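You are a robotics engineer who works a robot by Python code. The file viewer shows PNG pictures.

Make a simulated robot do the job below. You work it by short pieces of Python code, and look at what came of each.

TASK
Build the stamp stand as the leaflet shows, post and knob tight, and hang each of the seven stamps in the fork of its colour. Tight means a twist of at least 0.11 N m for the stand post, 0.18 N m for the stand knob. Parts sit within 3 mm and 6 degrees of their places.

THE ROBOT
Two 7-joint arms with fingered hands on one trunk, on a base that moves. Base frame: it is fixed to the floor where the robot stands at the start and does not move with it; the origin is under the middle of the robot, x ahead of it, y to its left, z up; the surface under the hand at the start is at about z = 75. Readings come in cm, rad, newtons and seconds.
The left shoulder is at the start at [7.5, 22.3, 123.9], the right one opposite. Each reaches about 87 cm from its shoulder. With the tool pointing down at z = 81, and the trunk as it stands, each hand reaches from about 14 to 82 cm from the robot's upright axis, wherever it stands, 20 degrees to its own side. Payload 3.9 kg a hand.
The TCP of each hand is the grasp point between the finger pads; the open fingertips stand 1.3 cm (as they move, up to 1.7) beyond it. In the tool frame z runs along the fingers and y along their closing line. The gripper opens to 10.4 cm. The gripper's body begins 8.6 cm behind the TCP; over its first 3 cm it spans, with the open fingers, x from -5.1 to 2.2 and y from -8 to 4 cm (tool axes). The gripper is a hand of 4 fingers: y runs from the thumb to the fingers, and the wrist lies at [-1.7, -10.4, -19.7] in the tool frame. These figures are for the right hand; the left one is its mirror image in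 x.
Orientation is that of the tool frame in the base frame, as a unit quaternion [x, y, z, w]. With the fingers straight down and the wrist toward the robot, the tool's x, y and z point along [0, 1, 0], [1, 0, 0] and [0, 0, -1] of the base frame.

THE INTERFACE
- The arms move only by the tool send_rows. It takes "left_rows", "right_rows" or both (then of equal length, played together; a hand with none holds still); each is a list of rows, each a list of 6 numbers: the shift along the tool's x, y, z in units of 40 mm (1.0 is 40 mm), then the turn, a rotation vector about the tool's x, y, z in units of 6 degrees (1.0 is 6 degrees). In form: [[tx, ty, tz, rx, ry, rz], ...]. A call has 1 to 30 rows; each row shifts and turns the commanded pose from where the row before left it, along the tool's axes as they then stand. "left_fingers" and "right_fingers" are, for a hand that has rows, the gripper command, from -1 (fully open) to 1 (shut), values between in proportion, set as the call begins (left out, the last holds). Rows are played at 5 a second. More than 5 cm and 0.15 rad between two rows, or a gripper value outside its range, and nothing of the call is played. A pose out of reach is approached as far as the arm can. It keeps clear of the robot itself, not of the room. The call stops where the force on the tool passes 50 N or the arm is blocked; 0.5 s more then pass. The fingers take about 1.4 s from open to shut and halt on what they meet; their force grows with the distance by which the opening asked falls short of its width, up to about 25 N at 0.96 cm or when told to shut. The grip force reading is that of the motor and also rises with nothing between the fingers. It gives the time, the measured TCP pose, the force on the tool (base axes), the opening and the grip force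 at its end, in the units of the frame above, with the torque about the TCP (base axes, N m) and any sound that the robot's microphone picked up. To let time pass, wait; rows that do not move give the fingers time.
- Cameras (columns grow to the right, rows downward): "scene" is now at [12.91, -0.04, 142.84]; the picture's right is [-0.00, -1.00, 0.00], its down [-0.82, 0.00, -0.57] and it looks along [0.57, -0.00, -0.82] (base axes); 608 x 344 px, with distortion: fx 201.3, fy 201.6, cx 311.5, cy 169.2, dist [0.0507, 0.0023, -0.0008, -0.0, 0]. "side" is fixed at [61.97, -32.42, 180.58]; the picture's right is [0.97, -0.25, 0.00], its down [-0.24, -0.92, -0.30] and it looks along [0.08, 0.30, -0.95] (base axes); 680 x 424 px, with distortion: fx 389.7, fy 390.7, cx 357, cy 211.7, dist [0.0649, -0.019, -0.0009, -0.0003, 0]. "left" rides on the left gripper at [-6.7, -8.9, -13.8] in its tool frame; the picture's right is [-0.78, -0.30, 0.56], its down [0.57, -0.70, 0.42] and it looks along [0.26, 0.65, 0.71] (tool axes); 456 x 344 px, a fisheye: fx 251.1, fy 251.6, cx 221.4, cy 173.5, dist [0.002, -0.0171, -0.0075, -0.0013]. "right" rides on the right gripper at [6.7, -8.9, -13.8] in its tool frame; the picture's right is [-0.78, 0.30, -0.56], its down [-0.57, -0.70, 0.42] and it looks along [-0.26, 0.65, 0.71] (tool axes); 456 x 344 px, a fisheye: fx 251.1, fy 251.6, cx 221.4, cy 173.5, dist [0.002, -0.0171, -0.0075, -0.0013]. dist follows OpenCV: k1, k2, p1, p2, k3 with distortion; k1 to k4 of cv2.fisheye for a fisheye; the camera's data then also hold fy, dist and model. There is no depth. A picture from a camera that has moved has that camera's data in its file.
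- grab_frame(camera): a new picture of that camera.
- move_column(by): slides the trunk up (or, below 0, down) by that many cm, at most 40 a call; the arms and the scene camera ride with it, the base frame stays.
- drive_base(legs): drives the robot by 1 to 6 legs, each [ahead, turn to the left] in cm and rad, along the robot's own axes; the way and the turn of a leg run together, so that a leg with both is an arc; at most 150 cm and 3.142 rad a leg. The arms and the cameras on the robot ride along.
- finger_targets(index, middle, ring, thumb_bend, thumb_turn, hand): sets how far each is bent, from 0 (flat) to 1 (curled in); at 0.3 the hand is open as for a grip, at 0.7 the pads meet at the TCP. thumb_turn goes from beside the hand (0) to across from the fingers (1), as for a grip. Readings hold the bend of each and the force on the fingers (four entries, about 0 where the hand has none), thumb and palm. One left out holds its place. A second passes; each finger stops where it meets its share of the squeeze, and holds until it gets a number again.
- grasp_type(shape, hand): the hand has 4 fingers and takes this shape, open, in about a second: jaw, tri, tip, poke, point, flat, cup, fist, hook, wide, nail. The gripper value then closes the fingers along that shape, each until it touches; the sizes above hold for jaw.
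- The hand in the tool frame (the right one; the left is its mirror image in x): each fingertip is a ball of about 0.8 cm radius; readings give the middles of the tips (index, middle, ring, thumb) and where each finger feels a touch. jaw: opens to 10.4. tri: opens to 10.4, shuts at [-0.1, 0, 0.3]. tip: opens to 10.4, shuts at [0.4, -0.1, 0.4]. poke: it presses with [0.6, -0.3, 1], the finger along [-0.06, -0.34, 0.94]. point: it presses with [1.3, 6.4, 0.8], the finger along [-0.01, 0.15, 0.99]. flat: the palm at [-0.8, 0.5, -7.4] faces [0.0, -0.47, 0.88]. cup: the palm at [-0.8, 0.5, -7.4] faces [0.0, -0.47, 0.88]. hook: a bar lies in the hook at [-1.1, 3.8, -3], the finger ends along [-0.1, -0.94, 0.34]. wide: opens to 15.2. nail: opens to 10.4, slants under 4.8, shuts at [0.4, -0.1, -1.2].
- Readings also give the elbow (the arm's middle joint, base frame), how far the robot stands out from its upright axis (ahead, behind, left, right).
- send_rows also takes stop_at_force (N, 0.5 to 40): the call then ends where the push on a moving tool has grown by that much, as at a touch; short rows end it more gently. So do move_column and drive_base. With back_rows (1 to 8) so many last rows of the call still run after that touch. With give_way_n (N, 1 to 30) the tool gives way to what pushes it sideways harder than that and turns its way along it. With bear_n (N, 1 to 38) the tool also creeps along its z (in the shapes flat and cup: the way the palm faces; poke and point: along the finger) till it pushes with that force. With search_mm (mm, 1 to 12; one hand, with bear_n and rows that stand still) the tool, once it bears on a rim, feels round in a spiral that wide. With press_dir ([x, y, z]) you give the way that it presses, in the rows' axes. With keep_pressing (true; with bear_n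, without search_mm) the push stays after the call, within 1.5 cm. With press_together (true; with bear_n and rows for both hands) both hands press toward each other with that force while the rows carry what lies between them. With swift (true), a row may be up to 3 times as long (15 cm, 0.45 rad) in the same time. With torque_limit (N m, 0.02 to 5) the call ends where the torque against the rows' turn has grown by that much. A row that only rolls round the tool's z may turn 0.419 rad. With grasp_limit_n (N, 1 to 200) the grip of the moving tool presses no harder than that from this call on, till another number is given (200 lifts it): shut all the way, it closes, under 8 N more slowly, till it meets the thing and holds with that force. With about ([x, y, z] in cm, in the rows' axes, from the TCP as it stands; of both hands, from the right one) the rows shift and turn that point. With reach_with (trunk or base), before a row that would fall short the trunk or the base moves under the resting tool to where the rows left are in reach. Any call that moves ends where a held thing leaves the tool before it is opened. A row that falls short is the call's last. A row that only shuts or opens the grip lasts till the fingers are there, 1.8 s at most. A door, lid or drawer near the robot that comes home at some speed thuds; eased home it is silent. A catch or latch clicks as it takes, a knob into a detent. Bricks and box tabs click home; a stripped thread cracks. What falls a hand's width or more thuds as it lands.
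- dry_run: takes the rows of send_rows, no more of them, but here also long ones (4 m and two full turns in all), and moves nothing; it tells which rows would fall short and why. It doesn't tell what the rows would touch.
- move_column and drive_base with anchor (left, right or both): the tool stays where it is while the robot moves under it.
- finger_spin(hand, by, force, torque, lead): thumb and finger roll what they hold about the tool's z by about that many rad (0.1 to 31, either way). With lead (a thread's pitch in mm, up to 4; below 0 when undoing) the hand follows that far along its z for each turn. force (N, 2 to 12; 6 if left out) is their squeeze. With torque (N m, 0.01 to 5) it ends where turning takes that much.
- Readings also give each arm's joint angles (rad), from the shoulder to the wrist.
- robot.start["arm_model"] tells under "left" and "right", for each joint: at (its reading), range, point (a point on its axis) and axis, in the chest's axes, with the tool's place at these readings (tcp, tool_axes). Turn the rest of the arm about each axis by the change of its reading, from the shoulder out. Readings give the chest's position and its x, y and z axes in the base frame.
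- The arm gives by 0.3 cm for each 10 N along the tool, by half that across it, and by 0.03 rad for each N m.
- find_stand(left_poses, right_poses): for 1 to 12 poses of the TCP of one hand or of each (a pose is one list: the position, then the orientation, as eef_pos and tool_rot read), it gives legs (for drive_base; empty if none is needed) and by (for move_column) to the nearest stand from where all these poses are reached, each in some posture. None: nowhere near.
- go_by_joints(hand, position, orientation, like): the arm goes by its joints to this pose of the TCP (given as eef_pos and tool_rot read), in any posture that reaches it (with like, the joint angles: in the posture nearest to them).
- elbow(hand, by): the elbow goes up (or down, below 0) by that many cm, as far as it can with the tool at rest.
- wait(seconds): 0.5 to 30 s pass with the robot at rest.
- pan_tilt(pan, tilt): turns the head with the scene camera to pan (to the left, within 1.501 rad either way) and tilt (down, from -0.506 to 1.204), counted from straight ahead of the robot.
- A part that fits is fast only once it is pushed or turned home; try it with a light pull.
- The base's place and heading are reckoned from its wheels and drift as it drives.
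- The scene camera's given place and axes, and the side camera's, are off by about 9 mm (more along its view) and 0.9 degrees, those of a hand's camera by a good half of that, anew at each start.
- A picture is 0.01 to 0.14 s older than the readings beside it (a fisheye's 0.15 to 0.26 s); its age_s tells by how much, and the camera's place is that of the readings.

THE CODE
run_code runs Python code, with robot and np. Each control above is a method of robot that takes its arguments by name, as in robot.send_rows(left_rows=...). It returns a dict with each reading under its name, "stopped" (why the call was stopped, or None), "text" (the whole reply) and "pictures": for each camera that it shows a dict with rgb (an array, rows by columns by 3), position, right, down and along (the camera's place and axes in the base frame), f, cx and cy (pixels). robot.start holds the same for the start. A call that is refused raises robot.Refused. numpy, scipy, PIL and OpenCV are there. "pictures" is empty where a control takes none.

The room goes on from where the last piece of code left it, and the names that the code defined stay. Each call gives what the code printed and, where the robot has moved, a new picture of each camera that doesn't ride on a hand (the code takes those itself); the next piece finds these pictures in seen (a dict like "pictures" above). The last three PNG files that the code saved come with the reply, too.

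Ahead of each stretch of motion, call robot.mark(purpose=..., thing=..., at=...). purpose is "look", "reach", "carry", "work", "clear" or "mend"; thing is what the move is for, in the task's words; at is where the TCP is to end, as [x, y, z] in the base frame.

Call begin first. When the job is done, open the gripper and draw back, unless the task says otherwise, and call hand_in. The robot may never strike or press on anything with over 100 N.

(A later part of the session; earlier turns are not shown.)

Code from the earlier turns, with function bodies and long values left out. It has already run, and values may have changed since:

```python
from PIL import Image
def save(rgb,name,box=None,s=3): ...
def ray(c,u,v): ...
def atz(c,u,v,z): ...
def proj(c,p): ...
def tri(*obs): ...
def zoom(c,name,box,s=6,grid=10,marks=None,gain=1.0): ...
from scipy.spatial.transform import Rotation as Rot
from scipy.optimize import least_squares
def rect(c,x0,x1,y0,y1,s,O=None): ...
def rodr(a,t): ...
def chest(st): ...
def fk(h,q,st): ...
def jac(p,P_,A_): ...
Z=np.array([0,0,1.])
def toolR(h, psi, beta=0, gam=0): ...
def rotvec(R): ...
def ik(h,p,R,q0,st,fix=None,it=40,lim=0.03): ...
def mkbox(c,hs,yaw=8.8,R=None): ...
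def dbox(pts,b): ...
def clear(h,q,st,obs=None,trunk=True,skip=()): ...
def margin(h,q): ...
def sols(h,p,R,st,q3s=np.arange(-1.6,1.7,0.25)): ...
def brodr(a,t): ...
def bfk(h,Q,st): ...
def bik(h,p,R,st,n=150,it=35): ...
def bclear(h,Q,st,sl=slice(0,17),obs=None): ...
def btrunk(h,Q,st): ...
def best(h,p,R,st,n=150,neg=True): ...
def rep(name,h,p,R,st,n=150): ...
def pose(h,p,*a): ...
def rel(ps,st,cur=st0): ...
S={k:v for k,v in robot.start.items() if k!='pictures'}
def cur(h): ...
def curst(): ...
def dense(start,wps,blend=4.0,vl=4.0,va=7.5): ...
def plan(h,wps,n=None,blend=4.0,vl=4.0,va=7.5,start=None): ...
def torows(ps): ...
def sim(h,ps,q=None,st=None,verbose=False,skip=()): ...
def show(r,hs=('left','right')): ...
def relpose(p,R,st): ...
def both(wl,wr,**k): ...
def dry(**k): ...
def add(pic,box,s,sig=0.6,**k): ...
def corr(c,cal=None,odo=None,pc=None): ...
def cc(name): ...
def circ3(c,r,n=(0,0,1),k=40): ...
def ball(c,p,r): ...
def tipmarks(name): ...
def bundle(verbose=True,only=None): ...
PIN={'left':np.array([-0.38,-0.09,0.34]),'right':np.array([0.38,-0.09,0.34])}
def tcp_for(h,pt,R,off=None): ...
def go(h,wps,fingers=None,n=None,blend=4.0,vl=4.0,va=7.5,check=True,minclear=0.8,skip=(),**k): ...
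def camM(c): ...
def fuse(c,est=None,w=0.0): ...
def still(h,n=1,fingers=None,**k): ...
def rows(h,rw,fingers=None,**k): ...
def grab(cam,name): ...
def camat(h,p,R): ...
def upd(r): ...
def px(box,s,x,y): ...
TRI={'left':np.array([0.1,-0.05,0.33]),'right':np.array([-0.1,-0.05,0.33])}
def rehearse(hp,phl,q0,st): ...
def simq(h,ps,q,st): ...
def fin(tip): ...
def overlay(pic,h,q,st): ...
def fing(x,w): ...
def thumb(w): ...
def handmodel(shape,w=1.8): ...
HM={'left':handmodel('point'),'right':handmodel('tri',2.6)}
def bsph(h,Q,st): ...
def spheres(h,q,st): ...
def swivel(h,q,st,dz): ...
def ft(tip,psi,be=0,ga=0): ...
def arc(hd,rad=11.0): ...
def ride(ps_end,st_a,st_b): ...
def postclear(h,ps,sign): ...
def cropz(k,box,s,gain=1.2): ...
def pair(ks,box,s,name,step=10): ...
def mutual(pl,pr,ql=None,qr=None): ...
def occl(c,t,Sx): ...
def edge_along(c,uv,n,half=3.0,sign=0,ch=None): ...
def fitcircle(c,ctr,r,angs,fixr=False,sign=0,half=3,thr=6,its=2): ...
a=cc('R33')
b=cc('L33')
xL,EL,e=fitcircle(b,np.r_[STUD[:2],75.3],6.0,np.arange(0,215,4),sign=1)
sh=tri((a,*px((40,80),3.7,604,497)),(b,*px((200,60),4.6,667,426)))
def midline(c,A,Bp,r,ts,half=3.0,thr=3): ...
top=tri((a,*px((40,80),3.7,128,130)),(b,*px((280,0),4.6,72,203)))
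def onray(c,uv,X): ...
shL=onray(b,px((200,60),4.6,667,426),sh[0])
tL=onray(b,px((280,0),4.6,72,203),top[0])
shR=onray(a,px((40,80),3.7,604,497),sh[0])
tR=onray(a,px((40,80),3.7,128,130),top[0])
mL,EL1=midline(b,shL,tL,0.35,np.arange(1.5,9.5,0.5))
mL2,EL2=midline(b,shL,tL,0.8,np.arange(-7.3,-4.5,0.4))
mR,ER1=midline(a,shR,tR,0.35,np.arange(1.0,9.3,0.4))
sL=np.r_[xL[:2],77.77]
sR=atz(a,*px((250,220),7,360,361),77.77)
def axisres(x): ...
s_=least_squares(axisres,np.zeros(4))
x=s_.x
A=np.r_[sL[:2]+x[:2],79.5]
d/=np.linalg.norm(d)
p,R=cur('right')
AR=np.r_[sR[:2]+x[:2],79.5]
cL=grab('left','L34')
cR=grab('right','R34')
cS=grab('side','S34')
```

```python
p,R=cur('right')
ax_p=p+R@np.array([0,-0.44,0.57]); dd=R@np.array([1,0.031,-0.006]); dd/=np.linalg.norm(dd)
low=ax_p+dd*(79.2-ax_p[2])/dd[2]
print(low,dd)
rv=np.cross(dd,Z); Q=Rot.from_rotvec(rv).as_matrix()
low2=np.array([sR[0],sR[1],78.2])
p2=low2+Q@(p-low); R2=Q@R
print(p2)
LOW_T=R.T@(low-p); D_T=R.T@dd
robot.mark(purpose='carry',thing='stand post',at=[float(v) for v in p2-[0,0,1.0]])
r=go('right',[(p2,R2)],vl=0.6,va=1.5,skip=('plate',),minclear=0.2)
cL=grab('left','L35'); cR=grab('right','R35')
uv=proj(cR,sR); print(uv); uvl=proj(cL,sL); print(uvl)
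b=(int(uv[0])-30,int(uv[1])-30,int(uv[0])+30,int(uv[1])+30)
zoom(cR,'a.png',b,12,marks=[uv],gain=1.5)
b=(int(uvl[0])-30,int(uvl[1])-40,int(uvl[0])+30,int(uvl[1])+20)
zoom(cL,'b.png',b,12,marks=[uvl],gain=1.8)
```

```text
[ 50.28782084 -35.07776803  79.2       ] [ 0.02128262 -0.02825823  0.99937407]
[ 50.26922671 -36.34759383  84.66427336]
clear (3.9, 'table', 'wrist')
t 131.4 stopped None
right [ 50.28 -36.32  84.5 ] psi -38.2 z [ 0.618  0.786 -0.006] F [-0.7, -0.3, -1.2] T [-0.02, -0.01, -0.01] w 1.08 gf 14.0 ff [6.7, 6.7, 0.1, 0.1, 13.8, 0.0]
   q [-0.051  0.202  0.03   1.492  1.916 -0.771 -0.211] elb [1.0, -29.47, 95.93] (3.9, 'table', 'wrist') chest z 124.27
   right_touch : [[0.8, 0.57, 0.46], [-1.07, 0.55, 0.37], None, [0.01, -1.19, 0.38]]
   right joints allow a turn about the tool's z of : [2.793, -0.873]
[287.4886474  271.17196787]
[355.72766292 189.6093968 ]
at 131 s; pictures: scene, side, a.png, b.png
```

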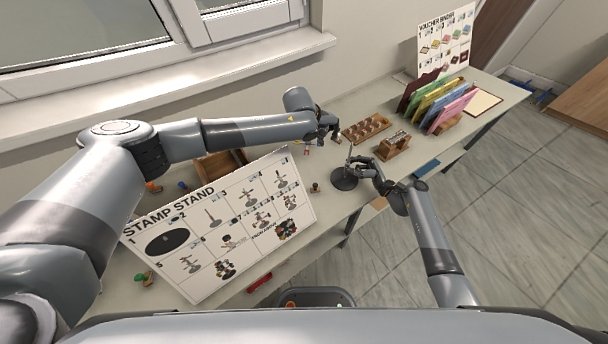

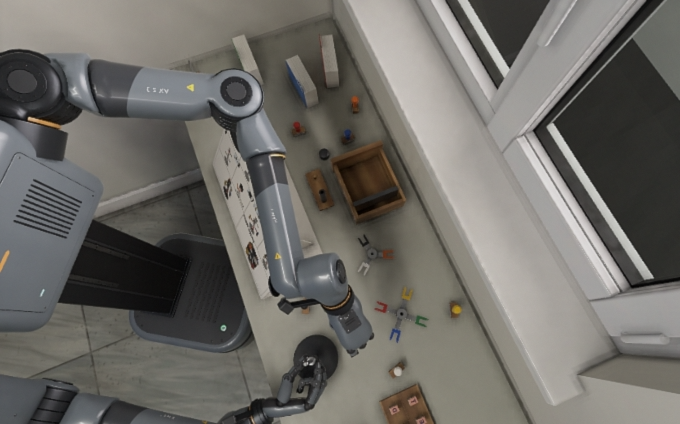

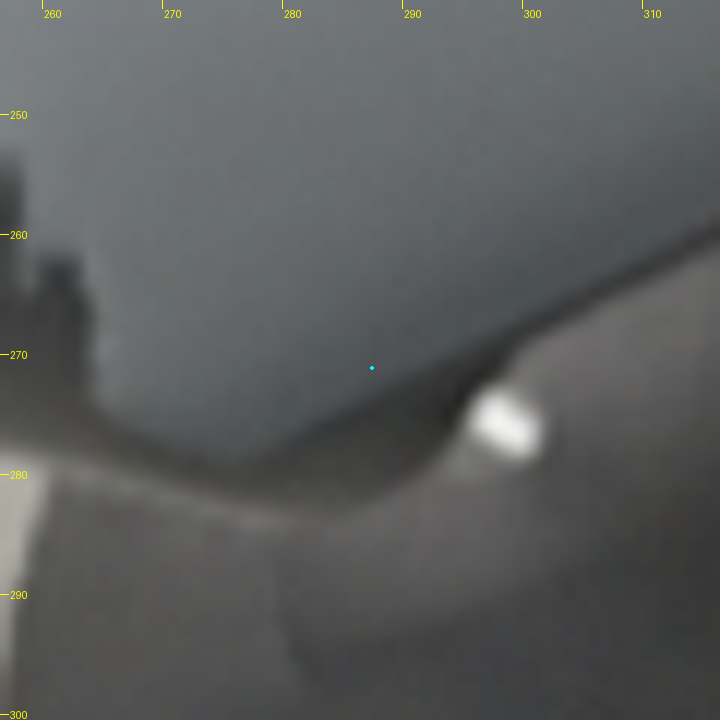

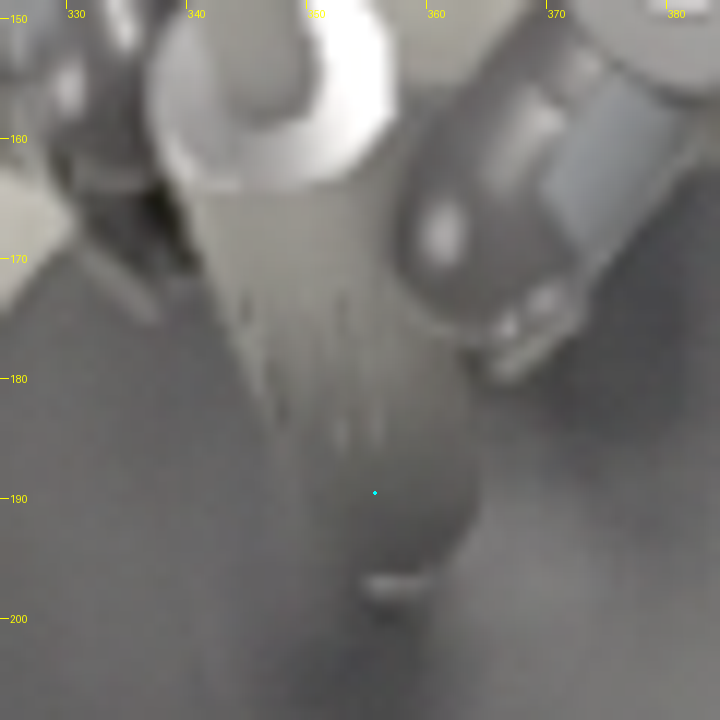

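```python
p,R=cur('right'); low=p+R@LOW_T; print(low,R@D_T)
an=np.radians(np.arange(0,360,15)); C=np.stack([np.cos(an),np.sin(an),0*an],1)
def ov(c,s0,low0):
    return np.vstack([proj(c,low0+0.9*C),proj(c,s0+0.3*C[::3]),proj(c,s0-[0,0,1.27]+0.3*C[::3])])
uv=proj(cR,sR); b=(int(uv[0])-30,int(uv[1])-30,int(uv[0])+30,int(uv[1])+30)
zoom(cR,'a.png',b,12,marks=ov(cR,sR,low),gain=1.8)
uvl=proj(cL,sL); b=(int(uvl[0])-30,int(uvl[1])-40,int(uvl[0])+30,int(uvl[1])+20)
zoom(cL,'b.png',b,12,marks=ov(cL,sL,low+sL-sR),gain=1.8)
```

```text
[ 50.29026852 -35.60278932  78.03543526] [-5.72232295e-04  4.06356478e-04  9.99999754e-01]
at 131 s; pictures: a.png, b.png
```

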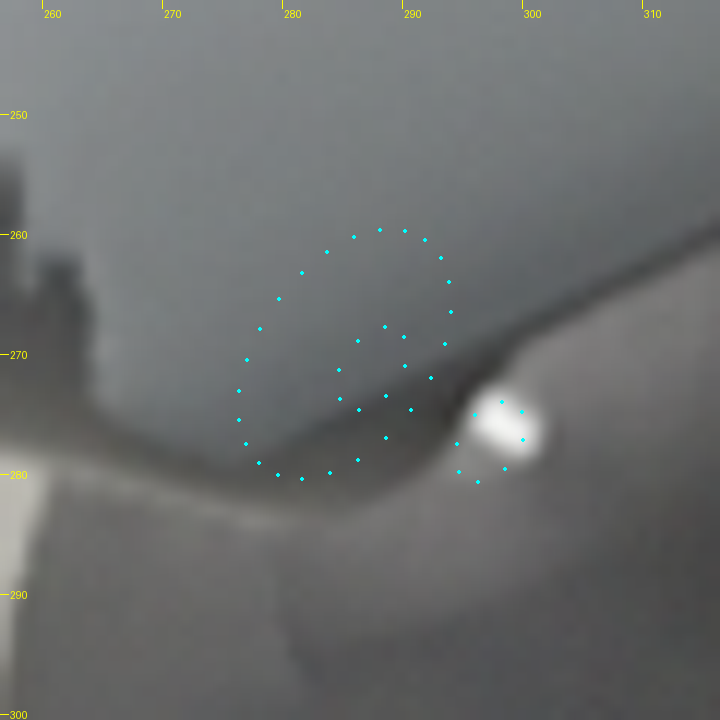

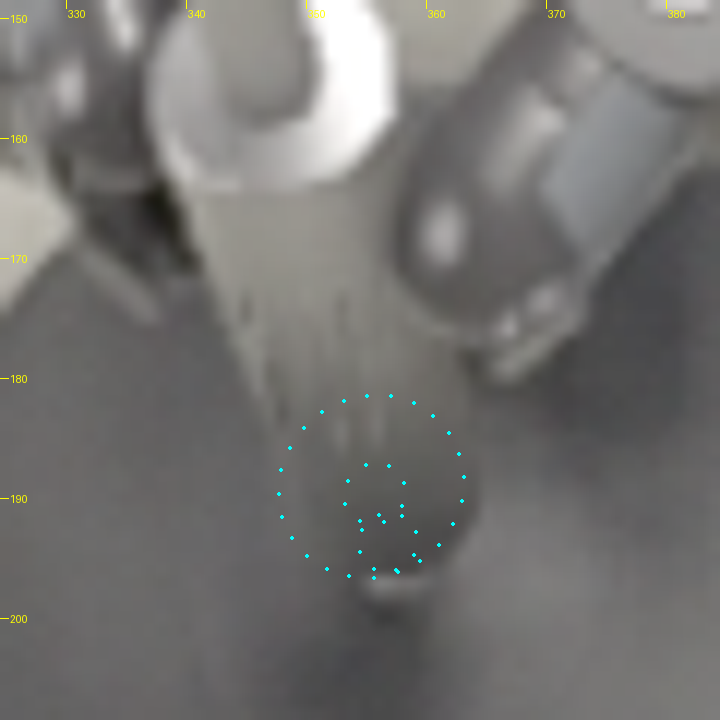

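```python
r=upd(robot.wait(seconds=0.5)); print(r.get('right_mean force'),S['right_ft_force'],S['right_wrist_torque'])
robot.mark(purpose='carry',thing='stand post',at=[50.28,-36.32,84.0])
r=still('right',4,bear_n=2.5,press_dir=[-1,0,0])
print(r['text'][-900:])
cL=grab('left','L36'); cR=grab('right','R36')
p,R=cur('right'); low=p+R@LOW_T; print(low,R@D_T)
uv=proj(cR,sR); b=(int(uv[0])-30,int(uv[1])-30,int(uv[0])+30,int(uv[1])+30)
zoom(cR,'a.png',b,12,marks=ov(cR,sR,low),gain=1.8)
uvl=proj(cL,sL); b=(int(uvl[0])-30,int(uvl[1])-40,int(uvl[0])+30,int(uvl[1])+20)
zoom(cL,'b.png',b,12,marks=ov(cL,sL,low+sL-sR),gain=1.8)
```

```text
[-0.04, 0.23, -1.38] [-0.2, 0.9, -1.4] [-0.01, 0.05, 0.01]
t 133.0 stopped None
right [ 50.3  -36.37  84.22] psi -38.2 z [ 0.618  0.786 -0.009] F [-0.3, -0.1, -2.5] T [0.0, -0.01, -0.02] w 1.08 gf 14.0 ff [6.7, 6.8, 0.1, 0.0, 13.7, 0.1]
   q [-0.042  0.197  0.035  1.471  1.922 -0.78  -0.229] elb [1.55, -29.82, 95.92] (3.5, 'table', 'wrist') chest z 124.26
   left_mean force : [0.0, -0.01, -0.02]
   right_mean force : [-0.2, 0.04, -1.86]
   right_touch : [[0.76, 0.6, 0.49], [-1.14, 0.52, 0.47], None, [-0.04, -1.17, 0.46]]
   right joints allow a turn about the tool's z of : [2.793, -0.873]
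   tips [[0.84, 1.12, 0.5], [-1.07, 1.08, 0.3], [-3.01, -0.4, -6.46], [0.09, -1.78, 0.3]]
_ft_force: [-0.3, -0.1, -2.5]
right_mean force: [-0.2, 0.04, -1.86]
right_wrist_torque: [0.0, -0.01, -0.02]
right_grip_width: 1.08
right_grip_force: 14.0
right_shape: tri
right_bend: [0.68, 0.68, 1.0, 0.63, 1.0]
right_finger forces: [6.7, 6.8, 0.1, 0.0, 13.7, 0.1]
right_fingertips: [[0.84, 1.12, 0.5], [-1.07, 1.08, 0.3], [-3.01, -0.4, -6.46], [0.09, -1.78, 0.3]]
right_touch: [[0.76, 0.6, 0.49], [-1.14, 0.52, 0.47], -, [-0.04, -1.17, 0.46]]
right_joint angles: [-0.042, 0.197, 0.035, 1.471, 1.922, -0.78, -0.229]
right_elbow: [1.55, -29.82, 95.92]
right joints allow a turn about the tool's z of: [2.793, -0.873]
trunk travel left (down, up): [-69.4, 24.6]
robot x, y, heading: [5.88, -0.41, -0.446]
stands out: [68.5, 23.5, 37.5, 35.9]
chest position: [5.81, -0.67, 124.26]
chest axes: [[0.9025, -0.4307, -0.0004], [0.4307, 0.9025, 0.0001], [0.0003, -0.0003, 1.0]]
head pan, tilt: [-0.005, 0.969]
[ 50.29385634 -35.66077849  77.75454867] [0.00197128 0.00164207 0.99999671]
at 133 s; pictures: scene, side, a.png, b.png
```

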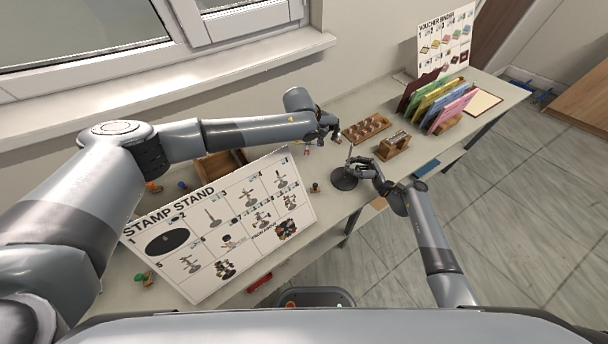

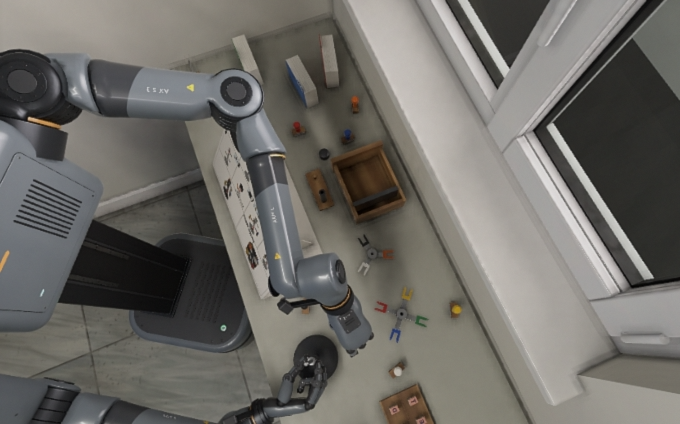

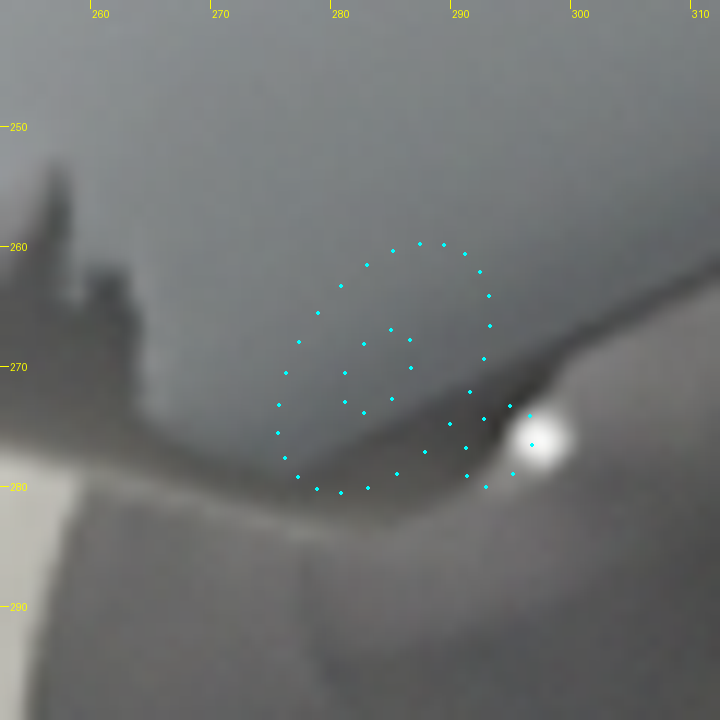

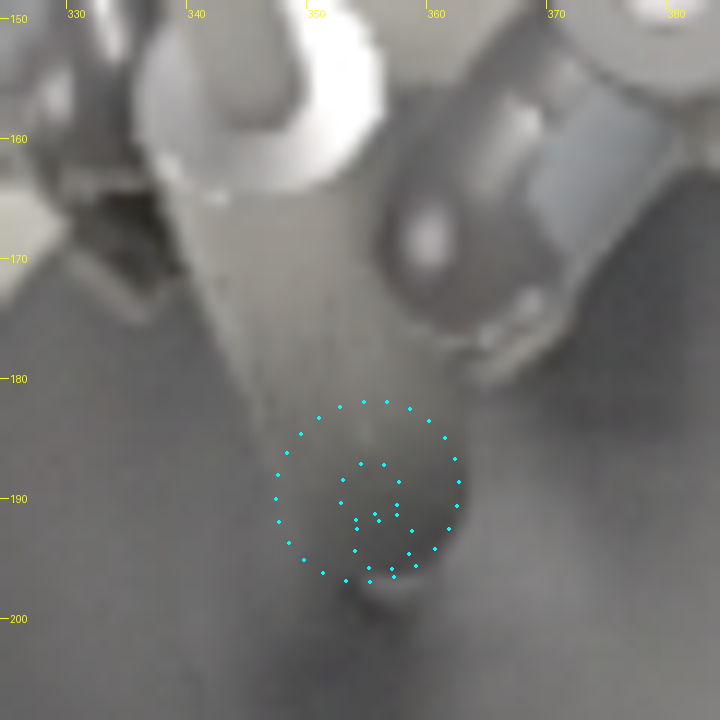

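```python
r=still('right',7,bear_n=3.0,press_dir=[-1,0,0])
cL=grab('left','L37'); cR=grab('right','R37')
p,R=cur('right'); low=p+R@LOW_T; print(low,R@D_T)
uv=proj(cR,sR); b=(int(uv[0])-30,int(uv[1])-30,int(uv[0])+30,int(uv[1])+30)
zoom(cR,'a.png',b,12,marks=ov(cR,sR,low),gain=1.8)
uvl=proj(cL,sL); b=(int(uvl[0])-30,int(uvl[1])-40,int(uvl[0])+30,int(uvl[1])+20)
zoom(cL,'b.png',b,12,marks=ov(cL,sL,low+sL-sR),gain=1.8)
```

```text
t 134.8 stopped None
right [ 50.29 -36.31  83.52] psi -38.2 z [ 0.618  0.786 -0.006] F [-0.2, 0.4, -1.2] T [-0.03, 0.02, 0.0] w 1.08 gf 14.2 ff [6.7, 6.7, 0.1, 0.0, 13.7, 0.0]
   q [-0.033  0.185  0.047  1.436  1.93  -0.798 -0.258] elb [1.75, -29.45, 95.79] (2.7, 'table', 'wrist') chest z 124.26
   left_mean force : [0.02, -0.24, -0.03]
   right_mean force : [-0.06, -0.17, -1.92]
   right_touch : [[0.81, 0.62, 0.46], [-1.09, 0.56, 0.38], None, [-0.09, -1.21, 0.39]]
   right joints allow a turn about the tool's z of : [2.793, -0.873]
   tips [[0.84, 1.12, 0.5], [-1.07, 1.08, 0.3], [-3.01, -0.4, -6.46], [0.09, -1.78, 0.3]]
[ 50.30026852 -35.59278932  77.05543526] [-5.72232295e-04  4.06356478e-04  9.99999754e-01]
at 135 s; pictures: scene, side, a.png, b.png
```

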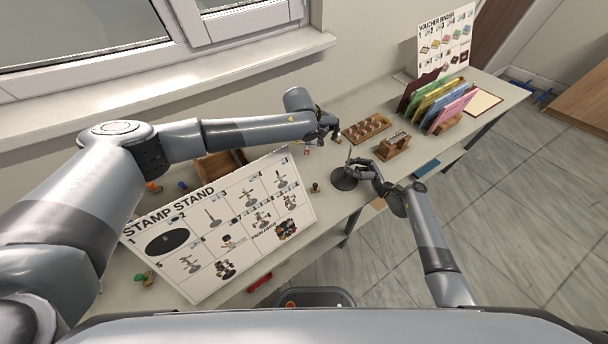

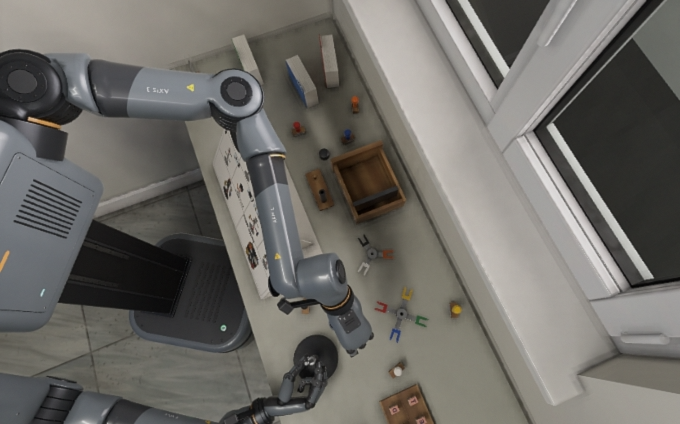

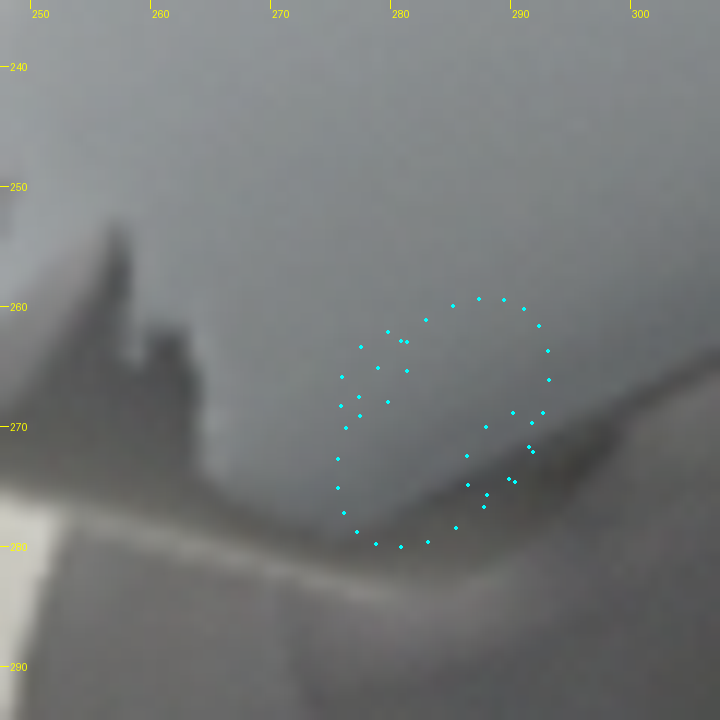

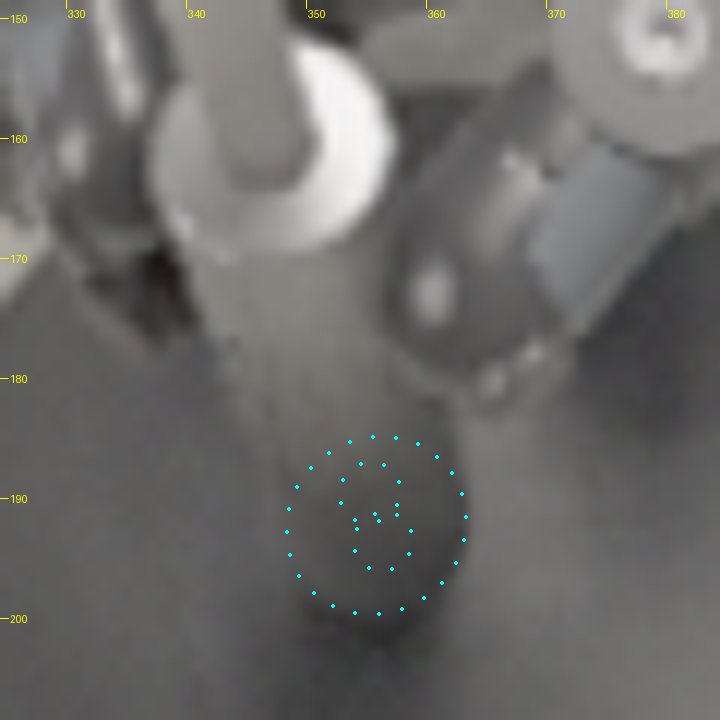

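```python
r=still('right',7,bear_n=3.0,press_dir=[-1,0,0])
cL=grab('left','L38'); cR=grab('right','R38')
p,R=cur('right'); low=p+R@LOW_T; print(low,R@D_T)
uv=proj(cR,sR); b=(int(uv[0])-40,int(uv[1])-30,int(uv[0])+60,int(uv[1])+70)
zoom(cR,'a.png',b,8,marks=ov(cR,sR,low),gain=1.8)
uvl=proj(cL,sL); b=(int(uvl[0])-50,int(uvl[1])-50,int(uvl[0])+50,int(uvl[1])+60)
zoom(cL,'b.png',b,8,marks=ov(cL,sL,low+sL-sR),gain=1.8)
```

```text
t 136.4 stopped None
right [ 50.5  -36.44  83.13] psi -38.2 z [ 0.618  0.786 -0.006] F [-1.2, 0.1, 1.8] T [0.01, 0.0, -0.01] w 1.09 gf 13.8 ff [6.7, 6.5, 0.1, 0.0, 14.0, 0.0]
   q [-0.023  0.18   0.054  1.412  1.936 -0.81  -0.276] elb [2.24, -29.41, 95.68] (2.3, 'table', 'wrist') chest z 124.22
   left_mean force : [0.25, -0.09, -0.22]
   right_mean force : [-0.53, 0.0, -0.32]
   right_touch : [[0.8, 0.64, 0.55], [-1.13, 0.55, 0.4], None, [0.0, -1.27, 0.41]]
   right joints allow a turn about the tool's z of : [2.618, -0.873]
   tips [[0.84, 1.12, 0.5], [-1.07, 1.08, 0.3], [-3.01, -0.4, -6.46], [0.09, -1.78, 0.3]]
[ 50.51026852 -35.72278932  76.66543526] [-5.72232295e-04  4.06356478e-04  9.99999754e-01]
at 136 s; pictures: scene, side, a.png, b.png
```

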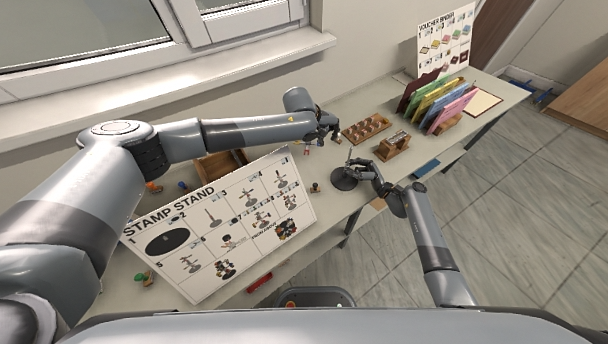

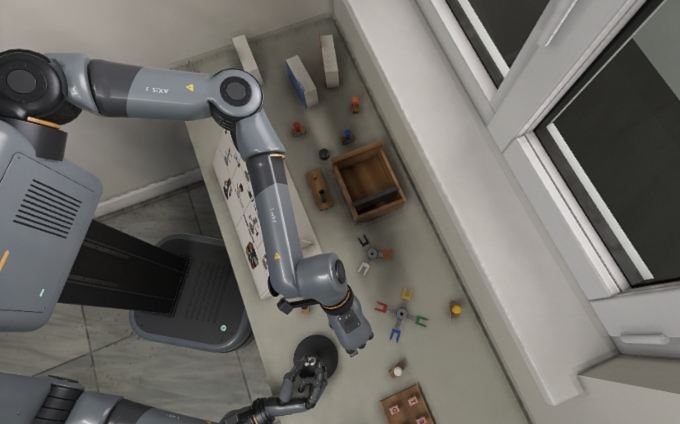

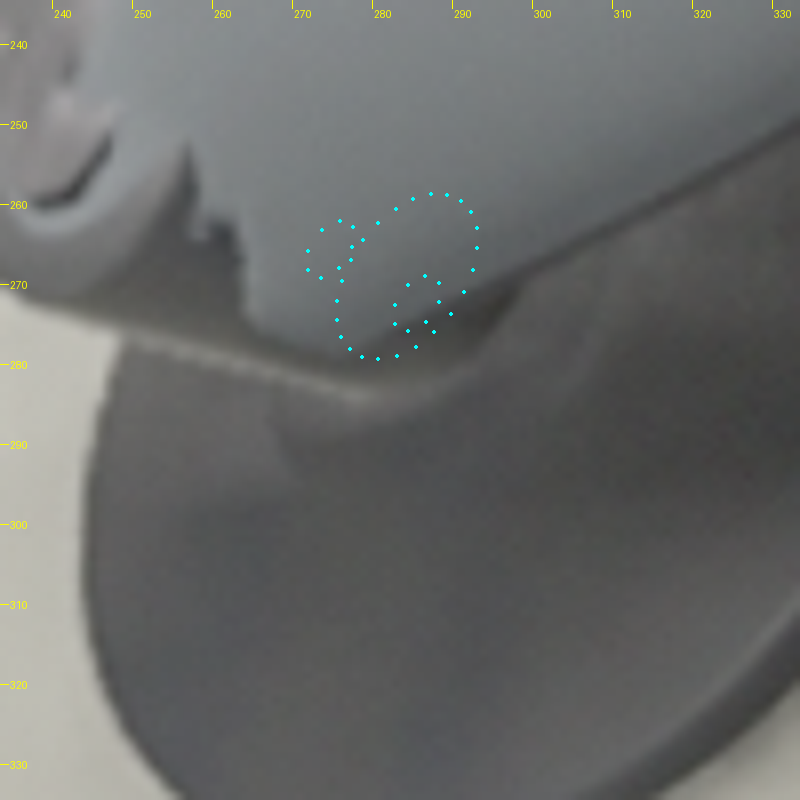

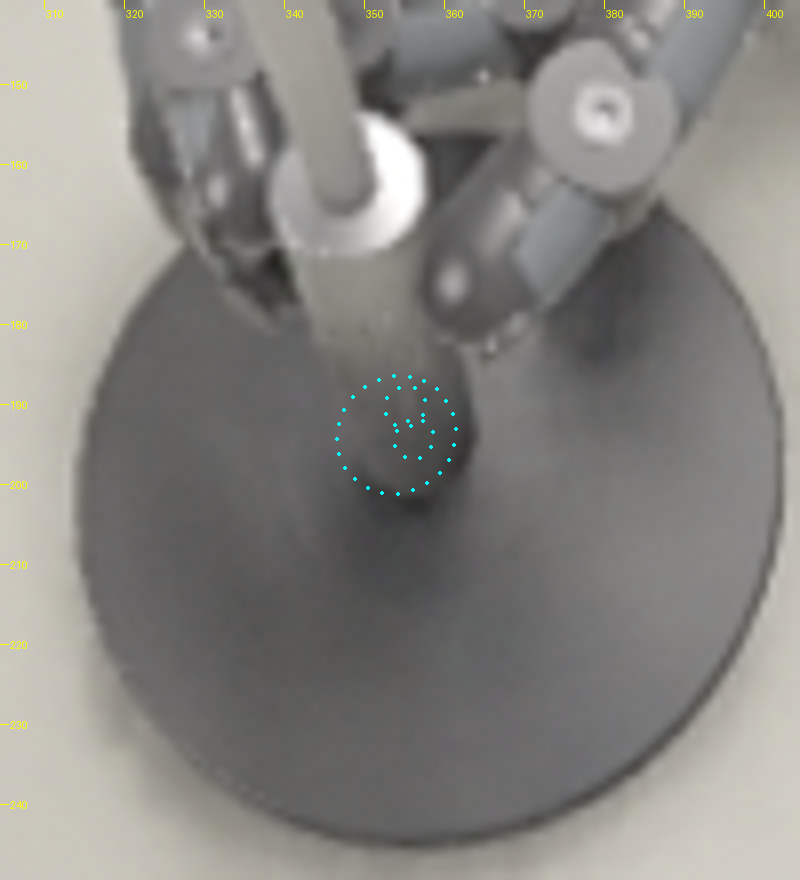

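```python
print(PIN,TRI)
print(S['left_fingertips'],S['left_shape'],S['left_grip_width'])
zs=np.arange(84,97,1.0)
mk=proj(cL,np.array([[sL[0],sL[1],z] for z in zs]))
print(mk.round(1))
zoom(cL,'a.png',(280,30,380,180),6,marks=mk,gain=1.3)
p,R=cur('right'); low=p+R@LOW_T
mk=proj(cR,np.array([[low[0],low[1],z] for z in zs]))
zoom(cR,'b.png',(50,90,250,250),5,marks=mk,gain=1.3)
print([ (k,S[k]) for k in S if 'robot' in k or 'chest' in k])
```

```text
{'left': array([-0.38, -0.09,  0.34]), 'right': array([ 0.38, -0.09,  0.34])} {'left': array([ 0.1 , -0.05,  0.33]), 'right': array([-0.1 , -0.05,  0.33])}
[[-0.89, 2.17, 0.41], [0.99, -0.43, -4.61], [2.93, -0.68, -5.42], [-0.05, -2.39, 0.3]] tip 3.06
[[347.6 164.7]
 [345.9 159.5]
 [344.  153.8]
 [342.  147.7]
 [339.7 141.1]
 [337.2 134. ]
 [334.4 126.2]
 [331.2 117.8]
 [327.6 108.7]
 [323.5  98.7]
 [319.   87.9]
 [313.8  76.2]
 [307.9  63.5]]
[('robot x, y, heading', [5.88, -0.41, -0.446]), ('chest position', [5.74, -0.72, 124.22]), ('chest axes', [[0.9025, -0.4308, 0.0002], [0.4308, 0.9025, 0.0], [-0.0002, 0.0, 1.0]])]
at 136 s; pictures: a.png, b.png
```

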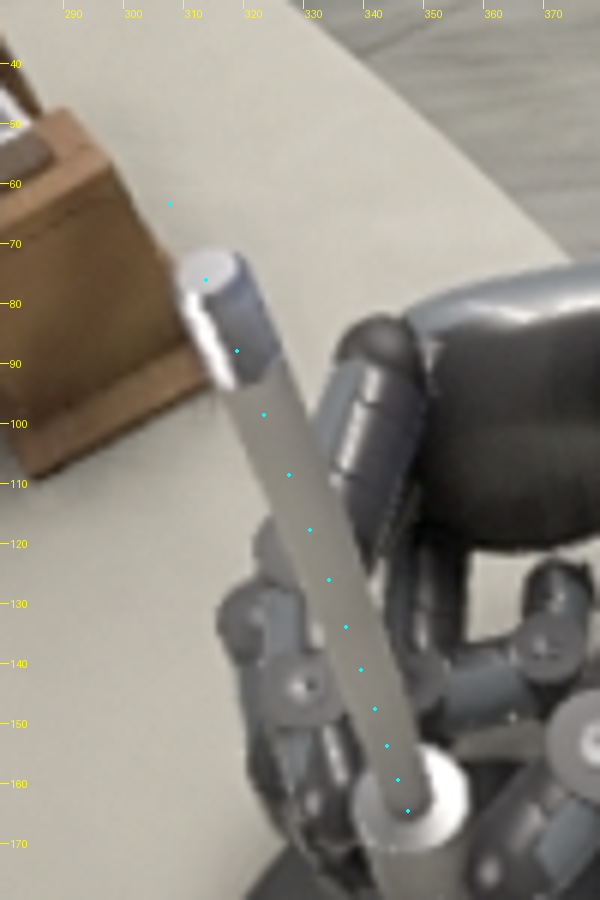

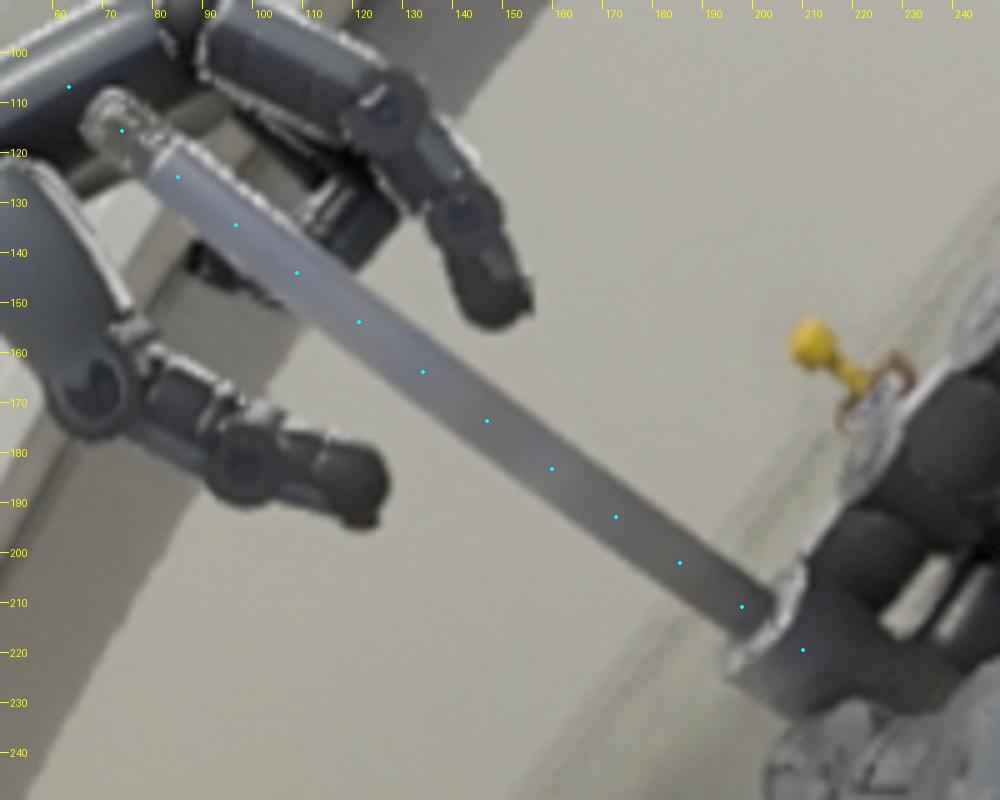

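```python
def postdist(h,ps,A,B,r,hm=None):
    hm=HM[h] if hm is None else hm; w=[]
    for p,R in ps:
        m=hm[:,:3].copy()
        if h=='left': m[:,0]*=-1
        P=p+m@R.T; t=np.clip((P-A)@(B-A)/np.dot(B-A,B-A),0,1); D=np.linalg.norm(P-(A+t[:,None]*(B-A)),axis=1)-hm[:,3]-r
        w.append((round(float(D.min()),2),int(D.argmin())))
    return w
HM['left']=handmodel('tip',3.0)
PA=np.array([50.43,-36.06,76.5]); PB=np.array([50.43,-36.06,95.3])
Rl=toolR('left',-68)
pt=tcp_for('left',[50.43,-36.06,92.6],Rl)
wps=[(pt+Rl[:,0]*4.5,Rl),(pt,Rl)]
ps=plan('left',wps,vl=2.0,blend=2.0)
print(postdist('left',ps,PA,PB,0.4)); sim('left',ps); mutual(ps,[cur('right')]); print(pt)
print(HM['left'].round(1))
```

```text
[(7.97, 6), (7.38, 6), (6.31, 16), (5.1, 17), (3.96, 17), (2.94, 11), (1.31, 11), (0.57, 11)]
left sim: rows 7 maxerr 0.02 worst (4.4, 'leaflet', 'fore') at 0 end q [ 1.18  0.51 -1.39  1.68  0.76 -0.93  0.87] elb [ 50.   9. 116.] minmargin (0.83, 4)
mutual (8.1, 6, 'hand17', 'hand14')
[ 50.81604446 -36.00109604  92.94      ]
[[  7.1  -9.8 -14.7   2. ]
 [  3.5  -8.2 -14.8   1.2]
 [ -1.7  -5.5 -13.2   3.9]
 [ -1.5  -2.5 -10.8   3.3]
 [  0.    0.5  -9.2   2.3]
 [ -2.8   0.3  -9.4   2.3]
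 [  1.1   3.   -7.2   1.3]
 [ -1.1   3.   -7.2   1.3]
 [ -3.4   2.6  -7.6   1.3]
 [  0.3  -4.   -7.8   2. ]
 [ -1.1   3.1  -3.    1.1]
 [ -1.1   1.   -2.7   0.9]
 [ -1.1  -0.3  -4.3   0.8]
 [ -3.4   2.9  -3.6   1.1]
 [ -3.2   0.8  -3.3   0.9]
 [ -3.   -0.6  -5.1   0.8]
 [  1.    4.2  -3.6   1.2]
 [  1.    3.8  -1.4   1. ]
 [  0.1  -4.2  -4.4   1.4]
 [  0.   -3.8  -1.8   1.1]]
at 136 s; pictures: none, as the robot has not moved
```

```python
pt=tcp_for('left',[50.43,-36.06,92.9],Rl)
robot.mark(purpose='reach',thing='stand post',at=[float(v) for v in pt])
r=go('left',[(pt+Rl[:,0]*4.5,Rl),(pt,Rl)],vl=2.0,blend=2.0,skip=('plate',))
cL=grab('left','L39'); cR=grab('right','R39')
p,R=cur('left'); tips=p+np.array(S['left_fingertips'])@R.T
zs=np.arange(84,97,1.0)
mk=np.vstack([proj(cL,np.array([[sL[0],sL[1],z] for z in zs])),proj(cL,tips[[0,3]])])
zoom(cL,'a.png',(140,100,340,300),4.5,marks=mk,gain=1.3)
zoom(cR,'b.png',(0,20,250,250),4,gain=1.3)
print(tips)
```

```text
clear (4.5, 'leaflet', 'fore')
t 138.2 stopped None
left [ 51.03 -35.98  93.18] psi -68.1 z [ 0.007 -0.005 -1.   ] F [0.4, -0.5, 0.6] T [0.02, 0.0, -0.01] w 3.06 gf 0.2 ff [0.1, 0.0, 0.0, 0.0, 0.0, 0.0]
   q [ 1.182  0.513 -1.391  1.681  0.756 -0.925  0.871] elb [50.14, 9.29, 116.55] (8.1, 'leaflet', 'fore') chest z 124.34
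   right_touch : [[0.82, 0.6, 0.5], [-1.12, 0.48, 0.51], None, [0.0, -1.13, 0.35]]
   left joints allow a turn about the tool's z of : [1.571, -1.92]
[[ 51.01648787 -38.32728532  92.78104004]
 [ 51.7557524  -35.18985998  97.79151409]
 [ 53.45677369 -34.23041362  98.60894253]
 [ 50.0943026  -33.78260039  92.86297425]]
at 138 s; pictures: scene, side, a.png, b.png
```

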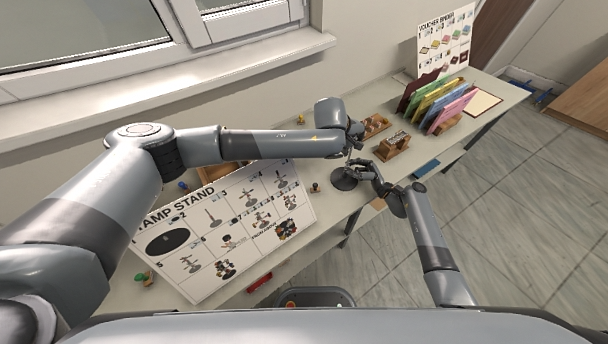

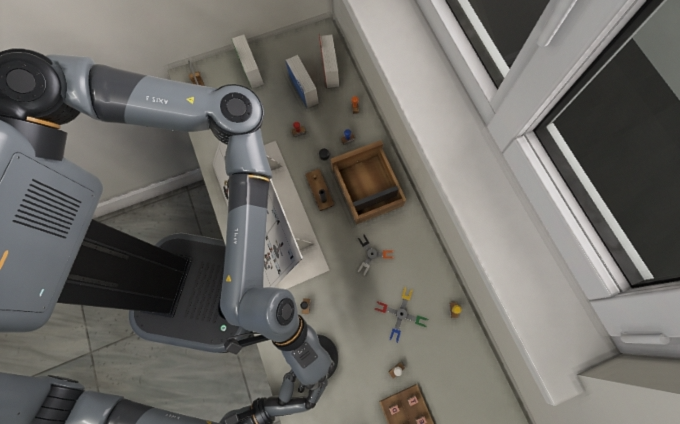

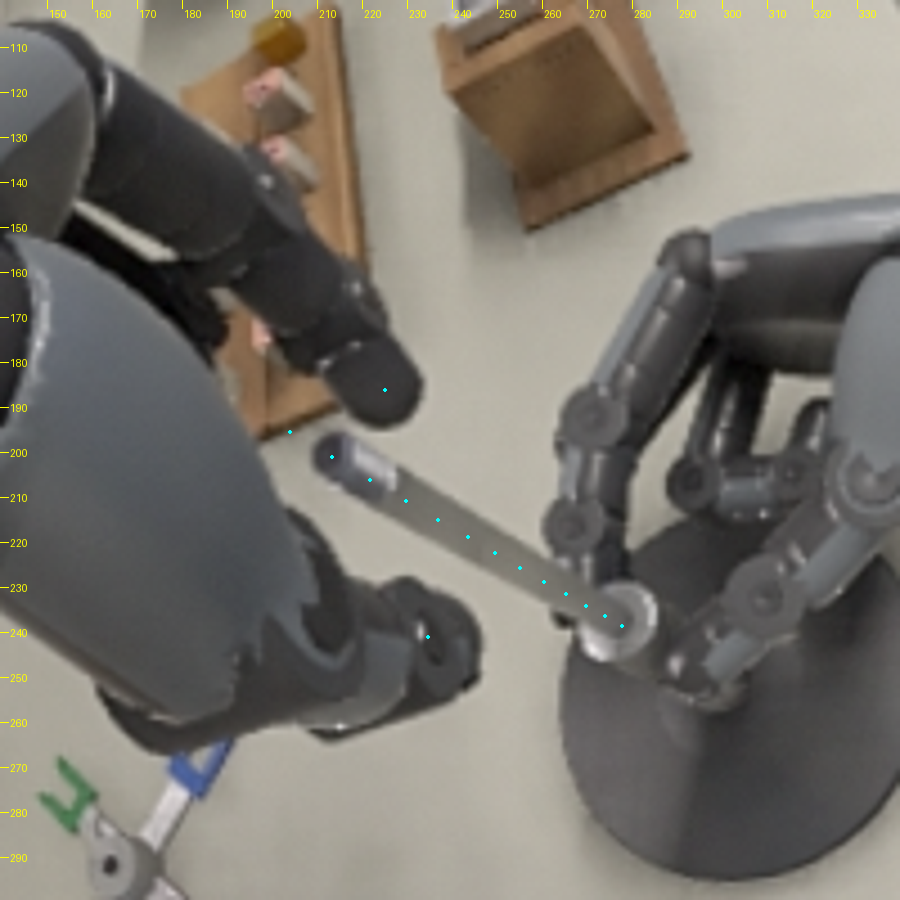

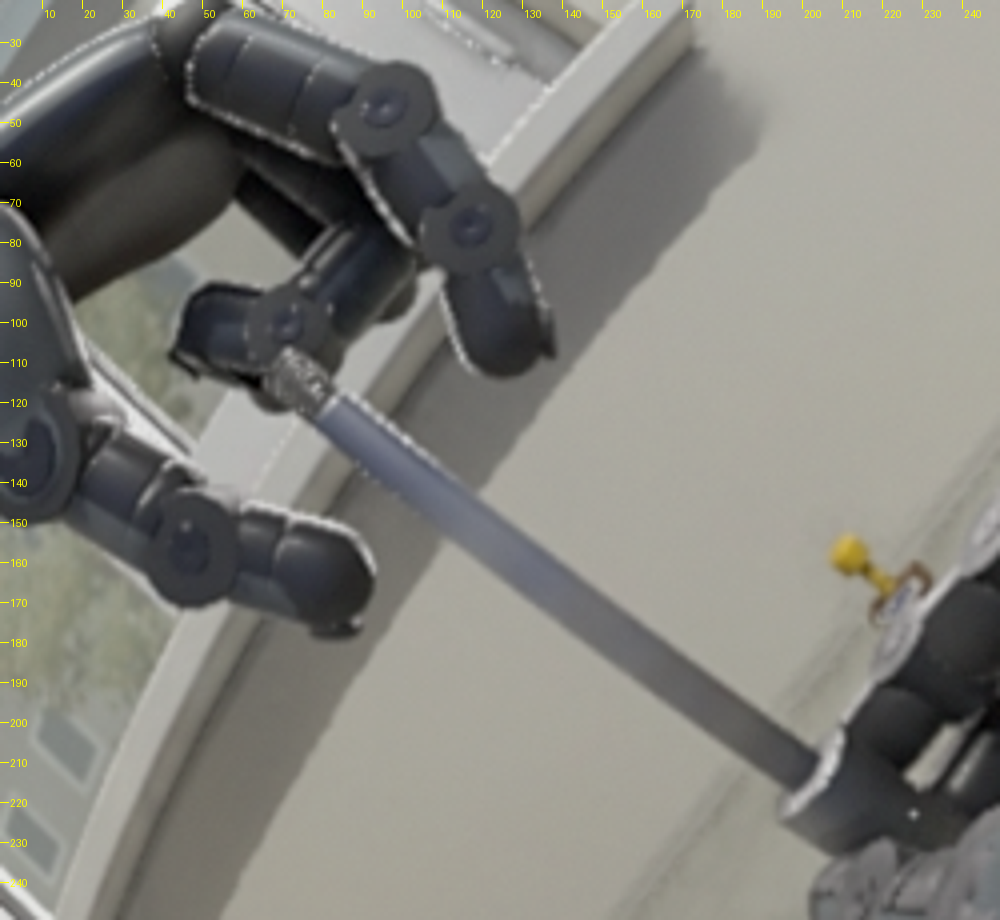

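```python
p,R=cur('left')
A0=np.array([50.43,-36.06,85]);B0=np.array([50.43,-36.06,94])
mL,EL=midline(cL,A0,B0,0.4,np.arange(2,8.6,0.5),half=3.5)
pr,Rr=cur('right'); low=pr+Rr@LOW_T
mR,ER=midline(cR,np.r_[low[:2],85],np.r_[low[:2],94],0.4,np.arange(2,8.6,0.5),half=3.5)
print(len(mL),len(mR),mL[:,3].round(2),mR[:,3].round(2))
# offset of left frame as seen in right cam
obs=np.array([[124.3,104.3],[82.5,162.5]])
print(proj(cR,tips[[0,3]]))
f=lambda o:np.r_[(proj(cR,tips[[0,3]]+o)-obs).ravel(),o*2]
o=least_squares(f,np.zeros(3)).x; print('left->right frame',o,f(o))
def res(y):
    A=np.r_[y[:2],93.]; d_=np.r_[y[2:4],1]; d_/=np.linalg.norm(d_); out=[]
    for c_,m_,off in((cL,mL,0*o),(cR,mR,o)):
        for m in m_:
            n=np.cross(d_,m[:3]); n/=np.linalg.norm(n); out.append(n@(A+off-c_['position']))
    return np.array(out)
s_=least_squares(res,[50.4,-36,0,0]); print(s_.x,np.abs(s_.fun).max())
print('rod in left tool',R.T@(np.r_[s_.x[:2],92.85]-p))
```

```text
14 13 [1.28 0.97 0.92 0.98 0.79 0.79 0.78 0.79 0.78 0.79 0.8  0.79 0.78 0.82] [0.77 0.77 0.78 0.78 0.79 0.77 0.79 0.78 0.77 0.77 0.69 0.84 0.86]
[[125.02632543 101.53986549]
 [ 80.35965382 161.85447537]]
left->right frame [0.486054   0.22048261 0.00967365] [ 0.66380139 -0.07415755 -0.70706557  0.10150596  0.972108    0.44096522
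  0.0193473 ]
[ 5.02093567e+01 -3.59199789e+01  1.83489959e-02  2.60162987e-03] 0.060976363444537614
rod in left tool [-0.74058309 -0.36408914  0.32393482]
at 138 s; pictures: none, as the robot has not moved
```

```python
mL2=mL[np.abs(mL[:,3]-0.79)<0.03]; mR2=mR[np.abs(mR[:,3]-0.78)<0.03]
def res(y):
    A=np.r_[y[:2],93.]; d_=np.r_[y[2:4],1]; d_/=np.linalg.norm(d_); out=[]
    for c_,m_,off in((cL,mL2,0*o),(cR,mR2,o)):
        for m in m_:
            n=np.cross(d_,m[:3]); n/=np.linalg.norm(n); out.append(n@(A+off-c_['position']))
    return np.array(out)
s_=least_squares(res,[50.4,-36,0,0]); print(s_.x,np.abs(s_.fun).max())
print('rod in left tool',R.T@(np.r_[s_.x[:2],92.85]-p))
# check by L38 (other viewpoint of the left camera)
c8=cc('L38'); m8,E8=midline(c8,A0,B0,0.4,np.arange(2,8.6,0.5),half=3.5); print(m8[:,3].round(2)); m8=m8[np.abs(m8[:,3]-0.79)<0.05]
def res2(y):
    A=np.r_[y[:2],93.]; d_=np.r_[y[2:4],1]; d_/=np.linalg.norm(d_); out=[]
    for c_,m_ in((cL,mL2),(c8,m8)):
        for m in m_:
            n=np.cross(d_,m[:3]); n/=np.linalg.norm(n); out.append(n@(A-c_['position']))
    return np.array(out)
s2=least_squares(res2,[50.4,-36,0,0]); print(s2.x,np.abs(s2.fun).max()); print('rod in left tool',R.T@(np.r_[s2.x[:2],92.85]-p))
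print(proj(cL,tips[[0,3]]))
```

```text
[ 5.01858002e+01 -3.59107695e+01  1.77635903e-03  9.63971869e-04] 0.008583511642359914
rod in left tool [-0.75900387 -0.38141978  0.3237255 ]
[0.82 0.86 0.83 0.84 0.99 1.02 0.8  0.81 1.01 0.96 0.8  0.79]
[ 5.03790526e+01 -3.60556291e+01 -3.88755844e-04  2.58700797e-03] 0.008767057190876108
rod in left tool [-0.63373614 -0.17493828  0.32577192]
[[225.01815689 186.0850855 ]
 [234.62846623 241.13069449]]
at 138 s; pictures: none, as the robot has not moved
```

```python
robot.mark(purpose='work',thing='stand post',at=[50.76,-35.95,93.1])
r=upd(robot.send_rows(left_rows=[[-0.28/4,-0.15/4,0,0,0,0],[0]*6],right_rows=[[0]*6]*2,left_fingers=0.62,right_fingers=0.33)); show(r)
cL=grab('left','L40'); cR=grab('right','R40')
p,R=cur('left'); tips=p+np.array(S['left_fingertips'])@R.T
mk=np.vstack([proj(cL,np.array([[sL[0],sL[1],z] for z in zs])),proj(cL,tips[[0,3]])])
zoom(cL,'a.png',(160,130,360,330),4.5,marks=mk,gain=1.3)
zoom(cR,'b.png',(20,60,340,344),3,gain=1.3)
print(S['left_fingertips'],S['right_fingertips'])
```

```text
t 139.5 stopped None
left [ 50.54 -36.02  93.16] psi -68.0 z [ 0.003 -0.004 -1.   ] F [-0.1, 0.1, 0.5] T [0.0, -0.04, 0.05] w 2.14 gf 0.1 ff [0.0, 0.1, 0.0, 0.0, 0.0, 0.0]
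   q [ 1.182  0.51  -1.389  1.688  0.752 -0.932  0.878] elb [50.14, 9.29, 116.55] (8.2, 'leaflet', 'fore') chest z 124.33
right [ 50.49 -36.45  83.08] psi -38.2 z [ 0.619  0.785 -0.008] F [0.4, 0.2, -0.1] T [-0.01, 0.02, 0.01] w 1.66 gf 0.0 ff [0.0, 0.1, 0.1, 0.0, 0.1, 0.1]
   q [-0.023  0.18   0.054  1.41   1.936 -0.81  -0.276] elb [2.4, -29.44, 95.94] (2.3, 'table', 'wrist') chest z 124.33
   left joints allow a turn about the tool's z of : [1.571, -1.92]
   right joints allow a turn about the tool's z of : [2.793, -0.873]
[[-0.78, 1.5, 0.38], [1.08, -0.44, -4.68], [3.0, -0.63, -5.52], [0.0, -1.56, 0.25]] [[0.83, 1.46, 0.36], [-1.14, 1.46, 0.43], [-3.01, -0.4, -6.46], [0.02, -2.17, 0.27]]
at 140 s; pictures: scene, side, a.png, b.png
```

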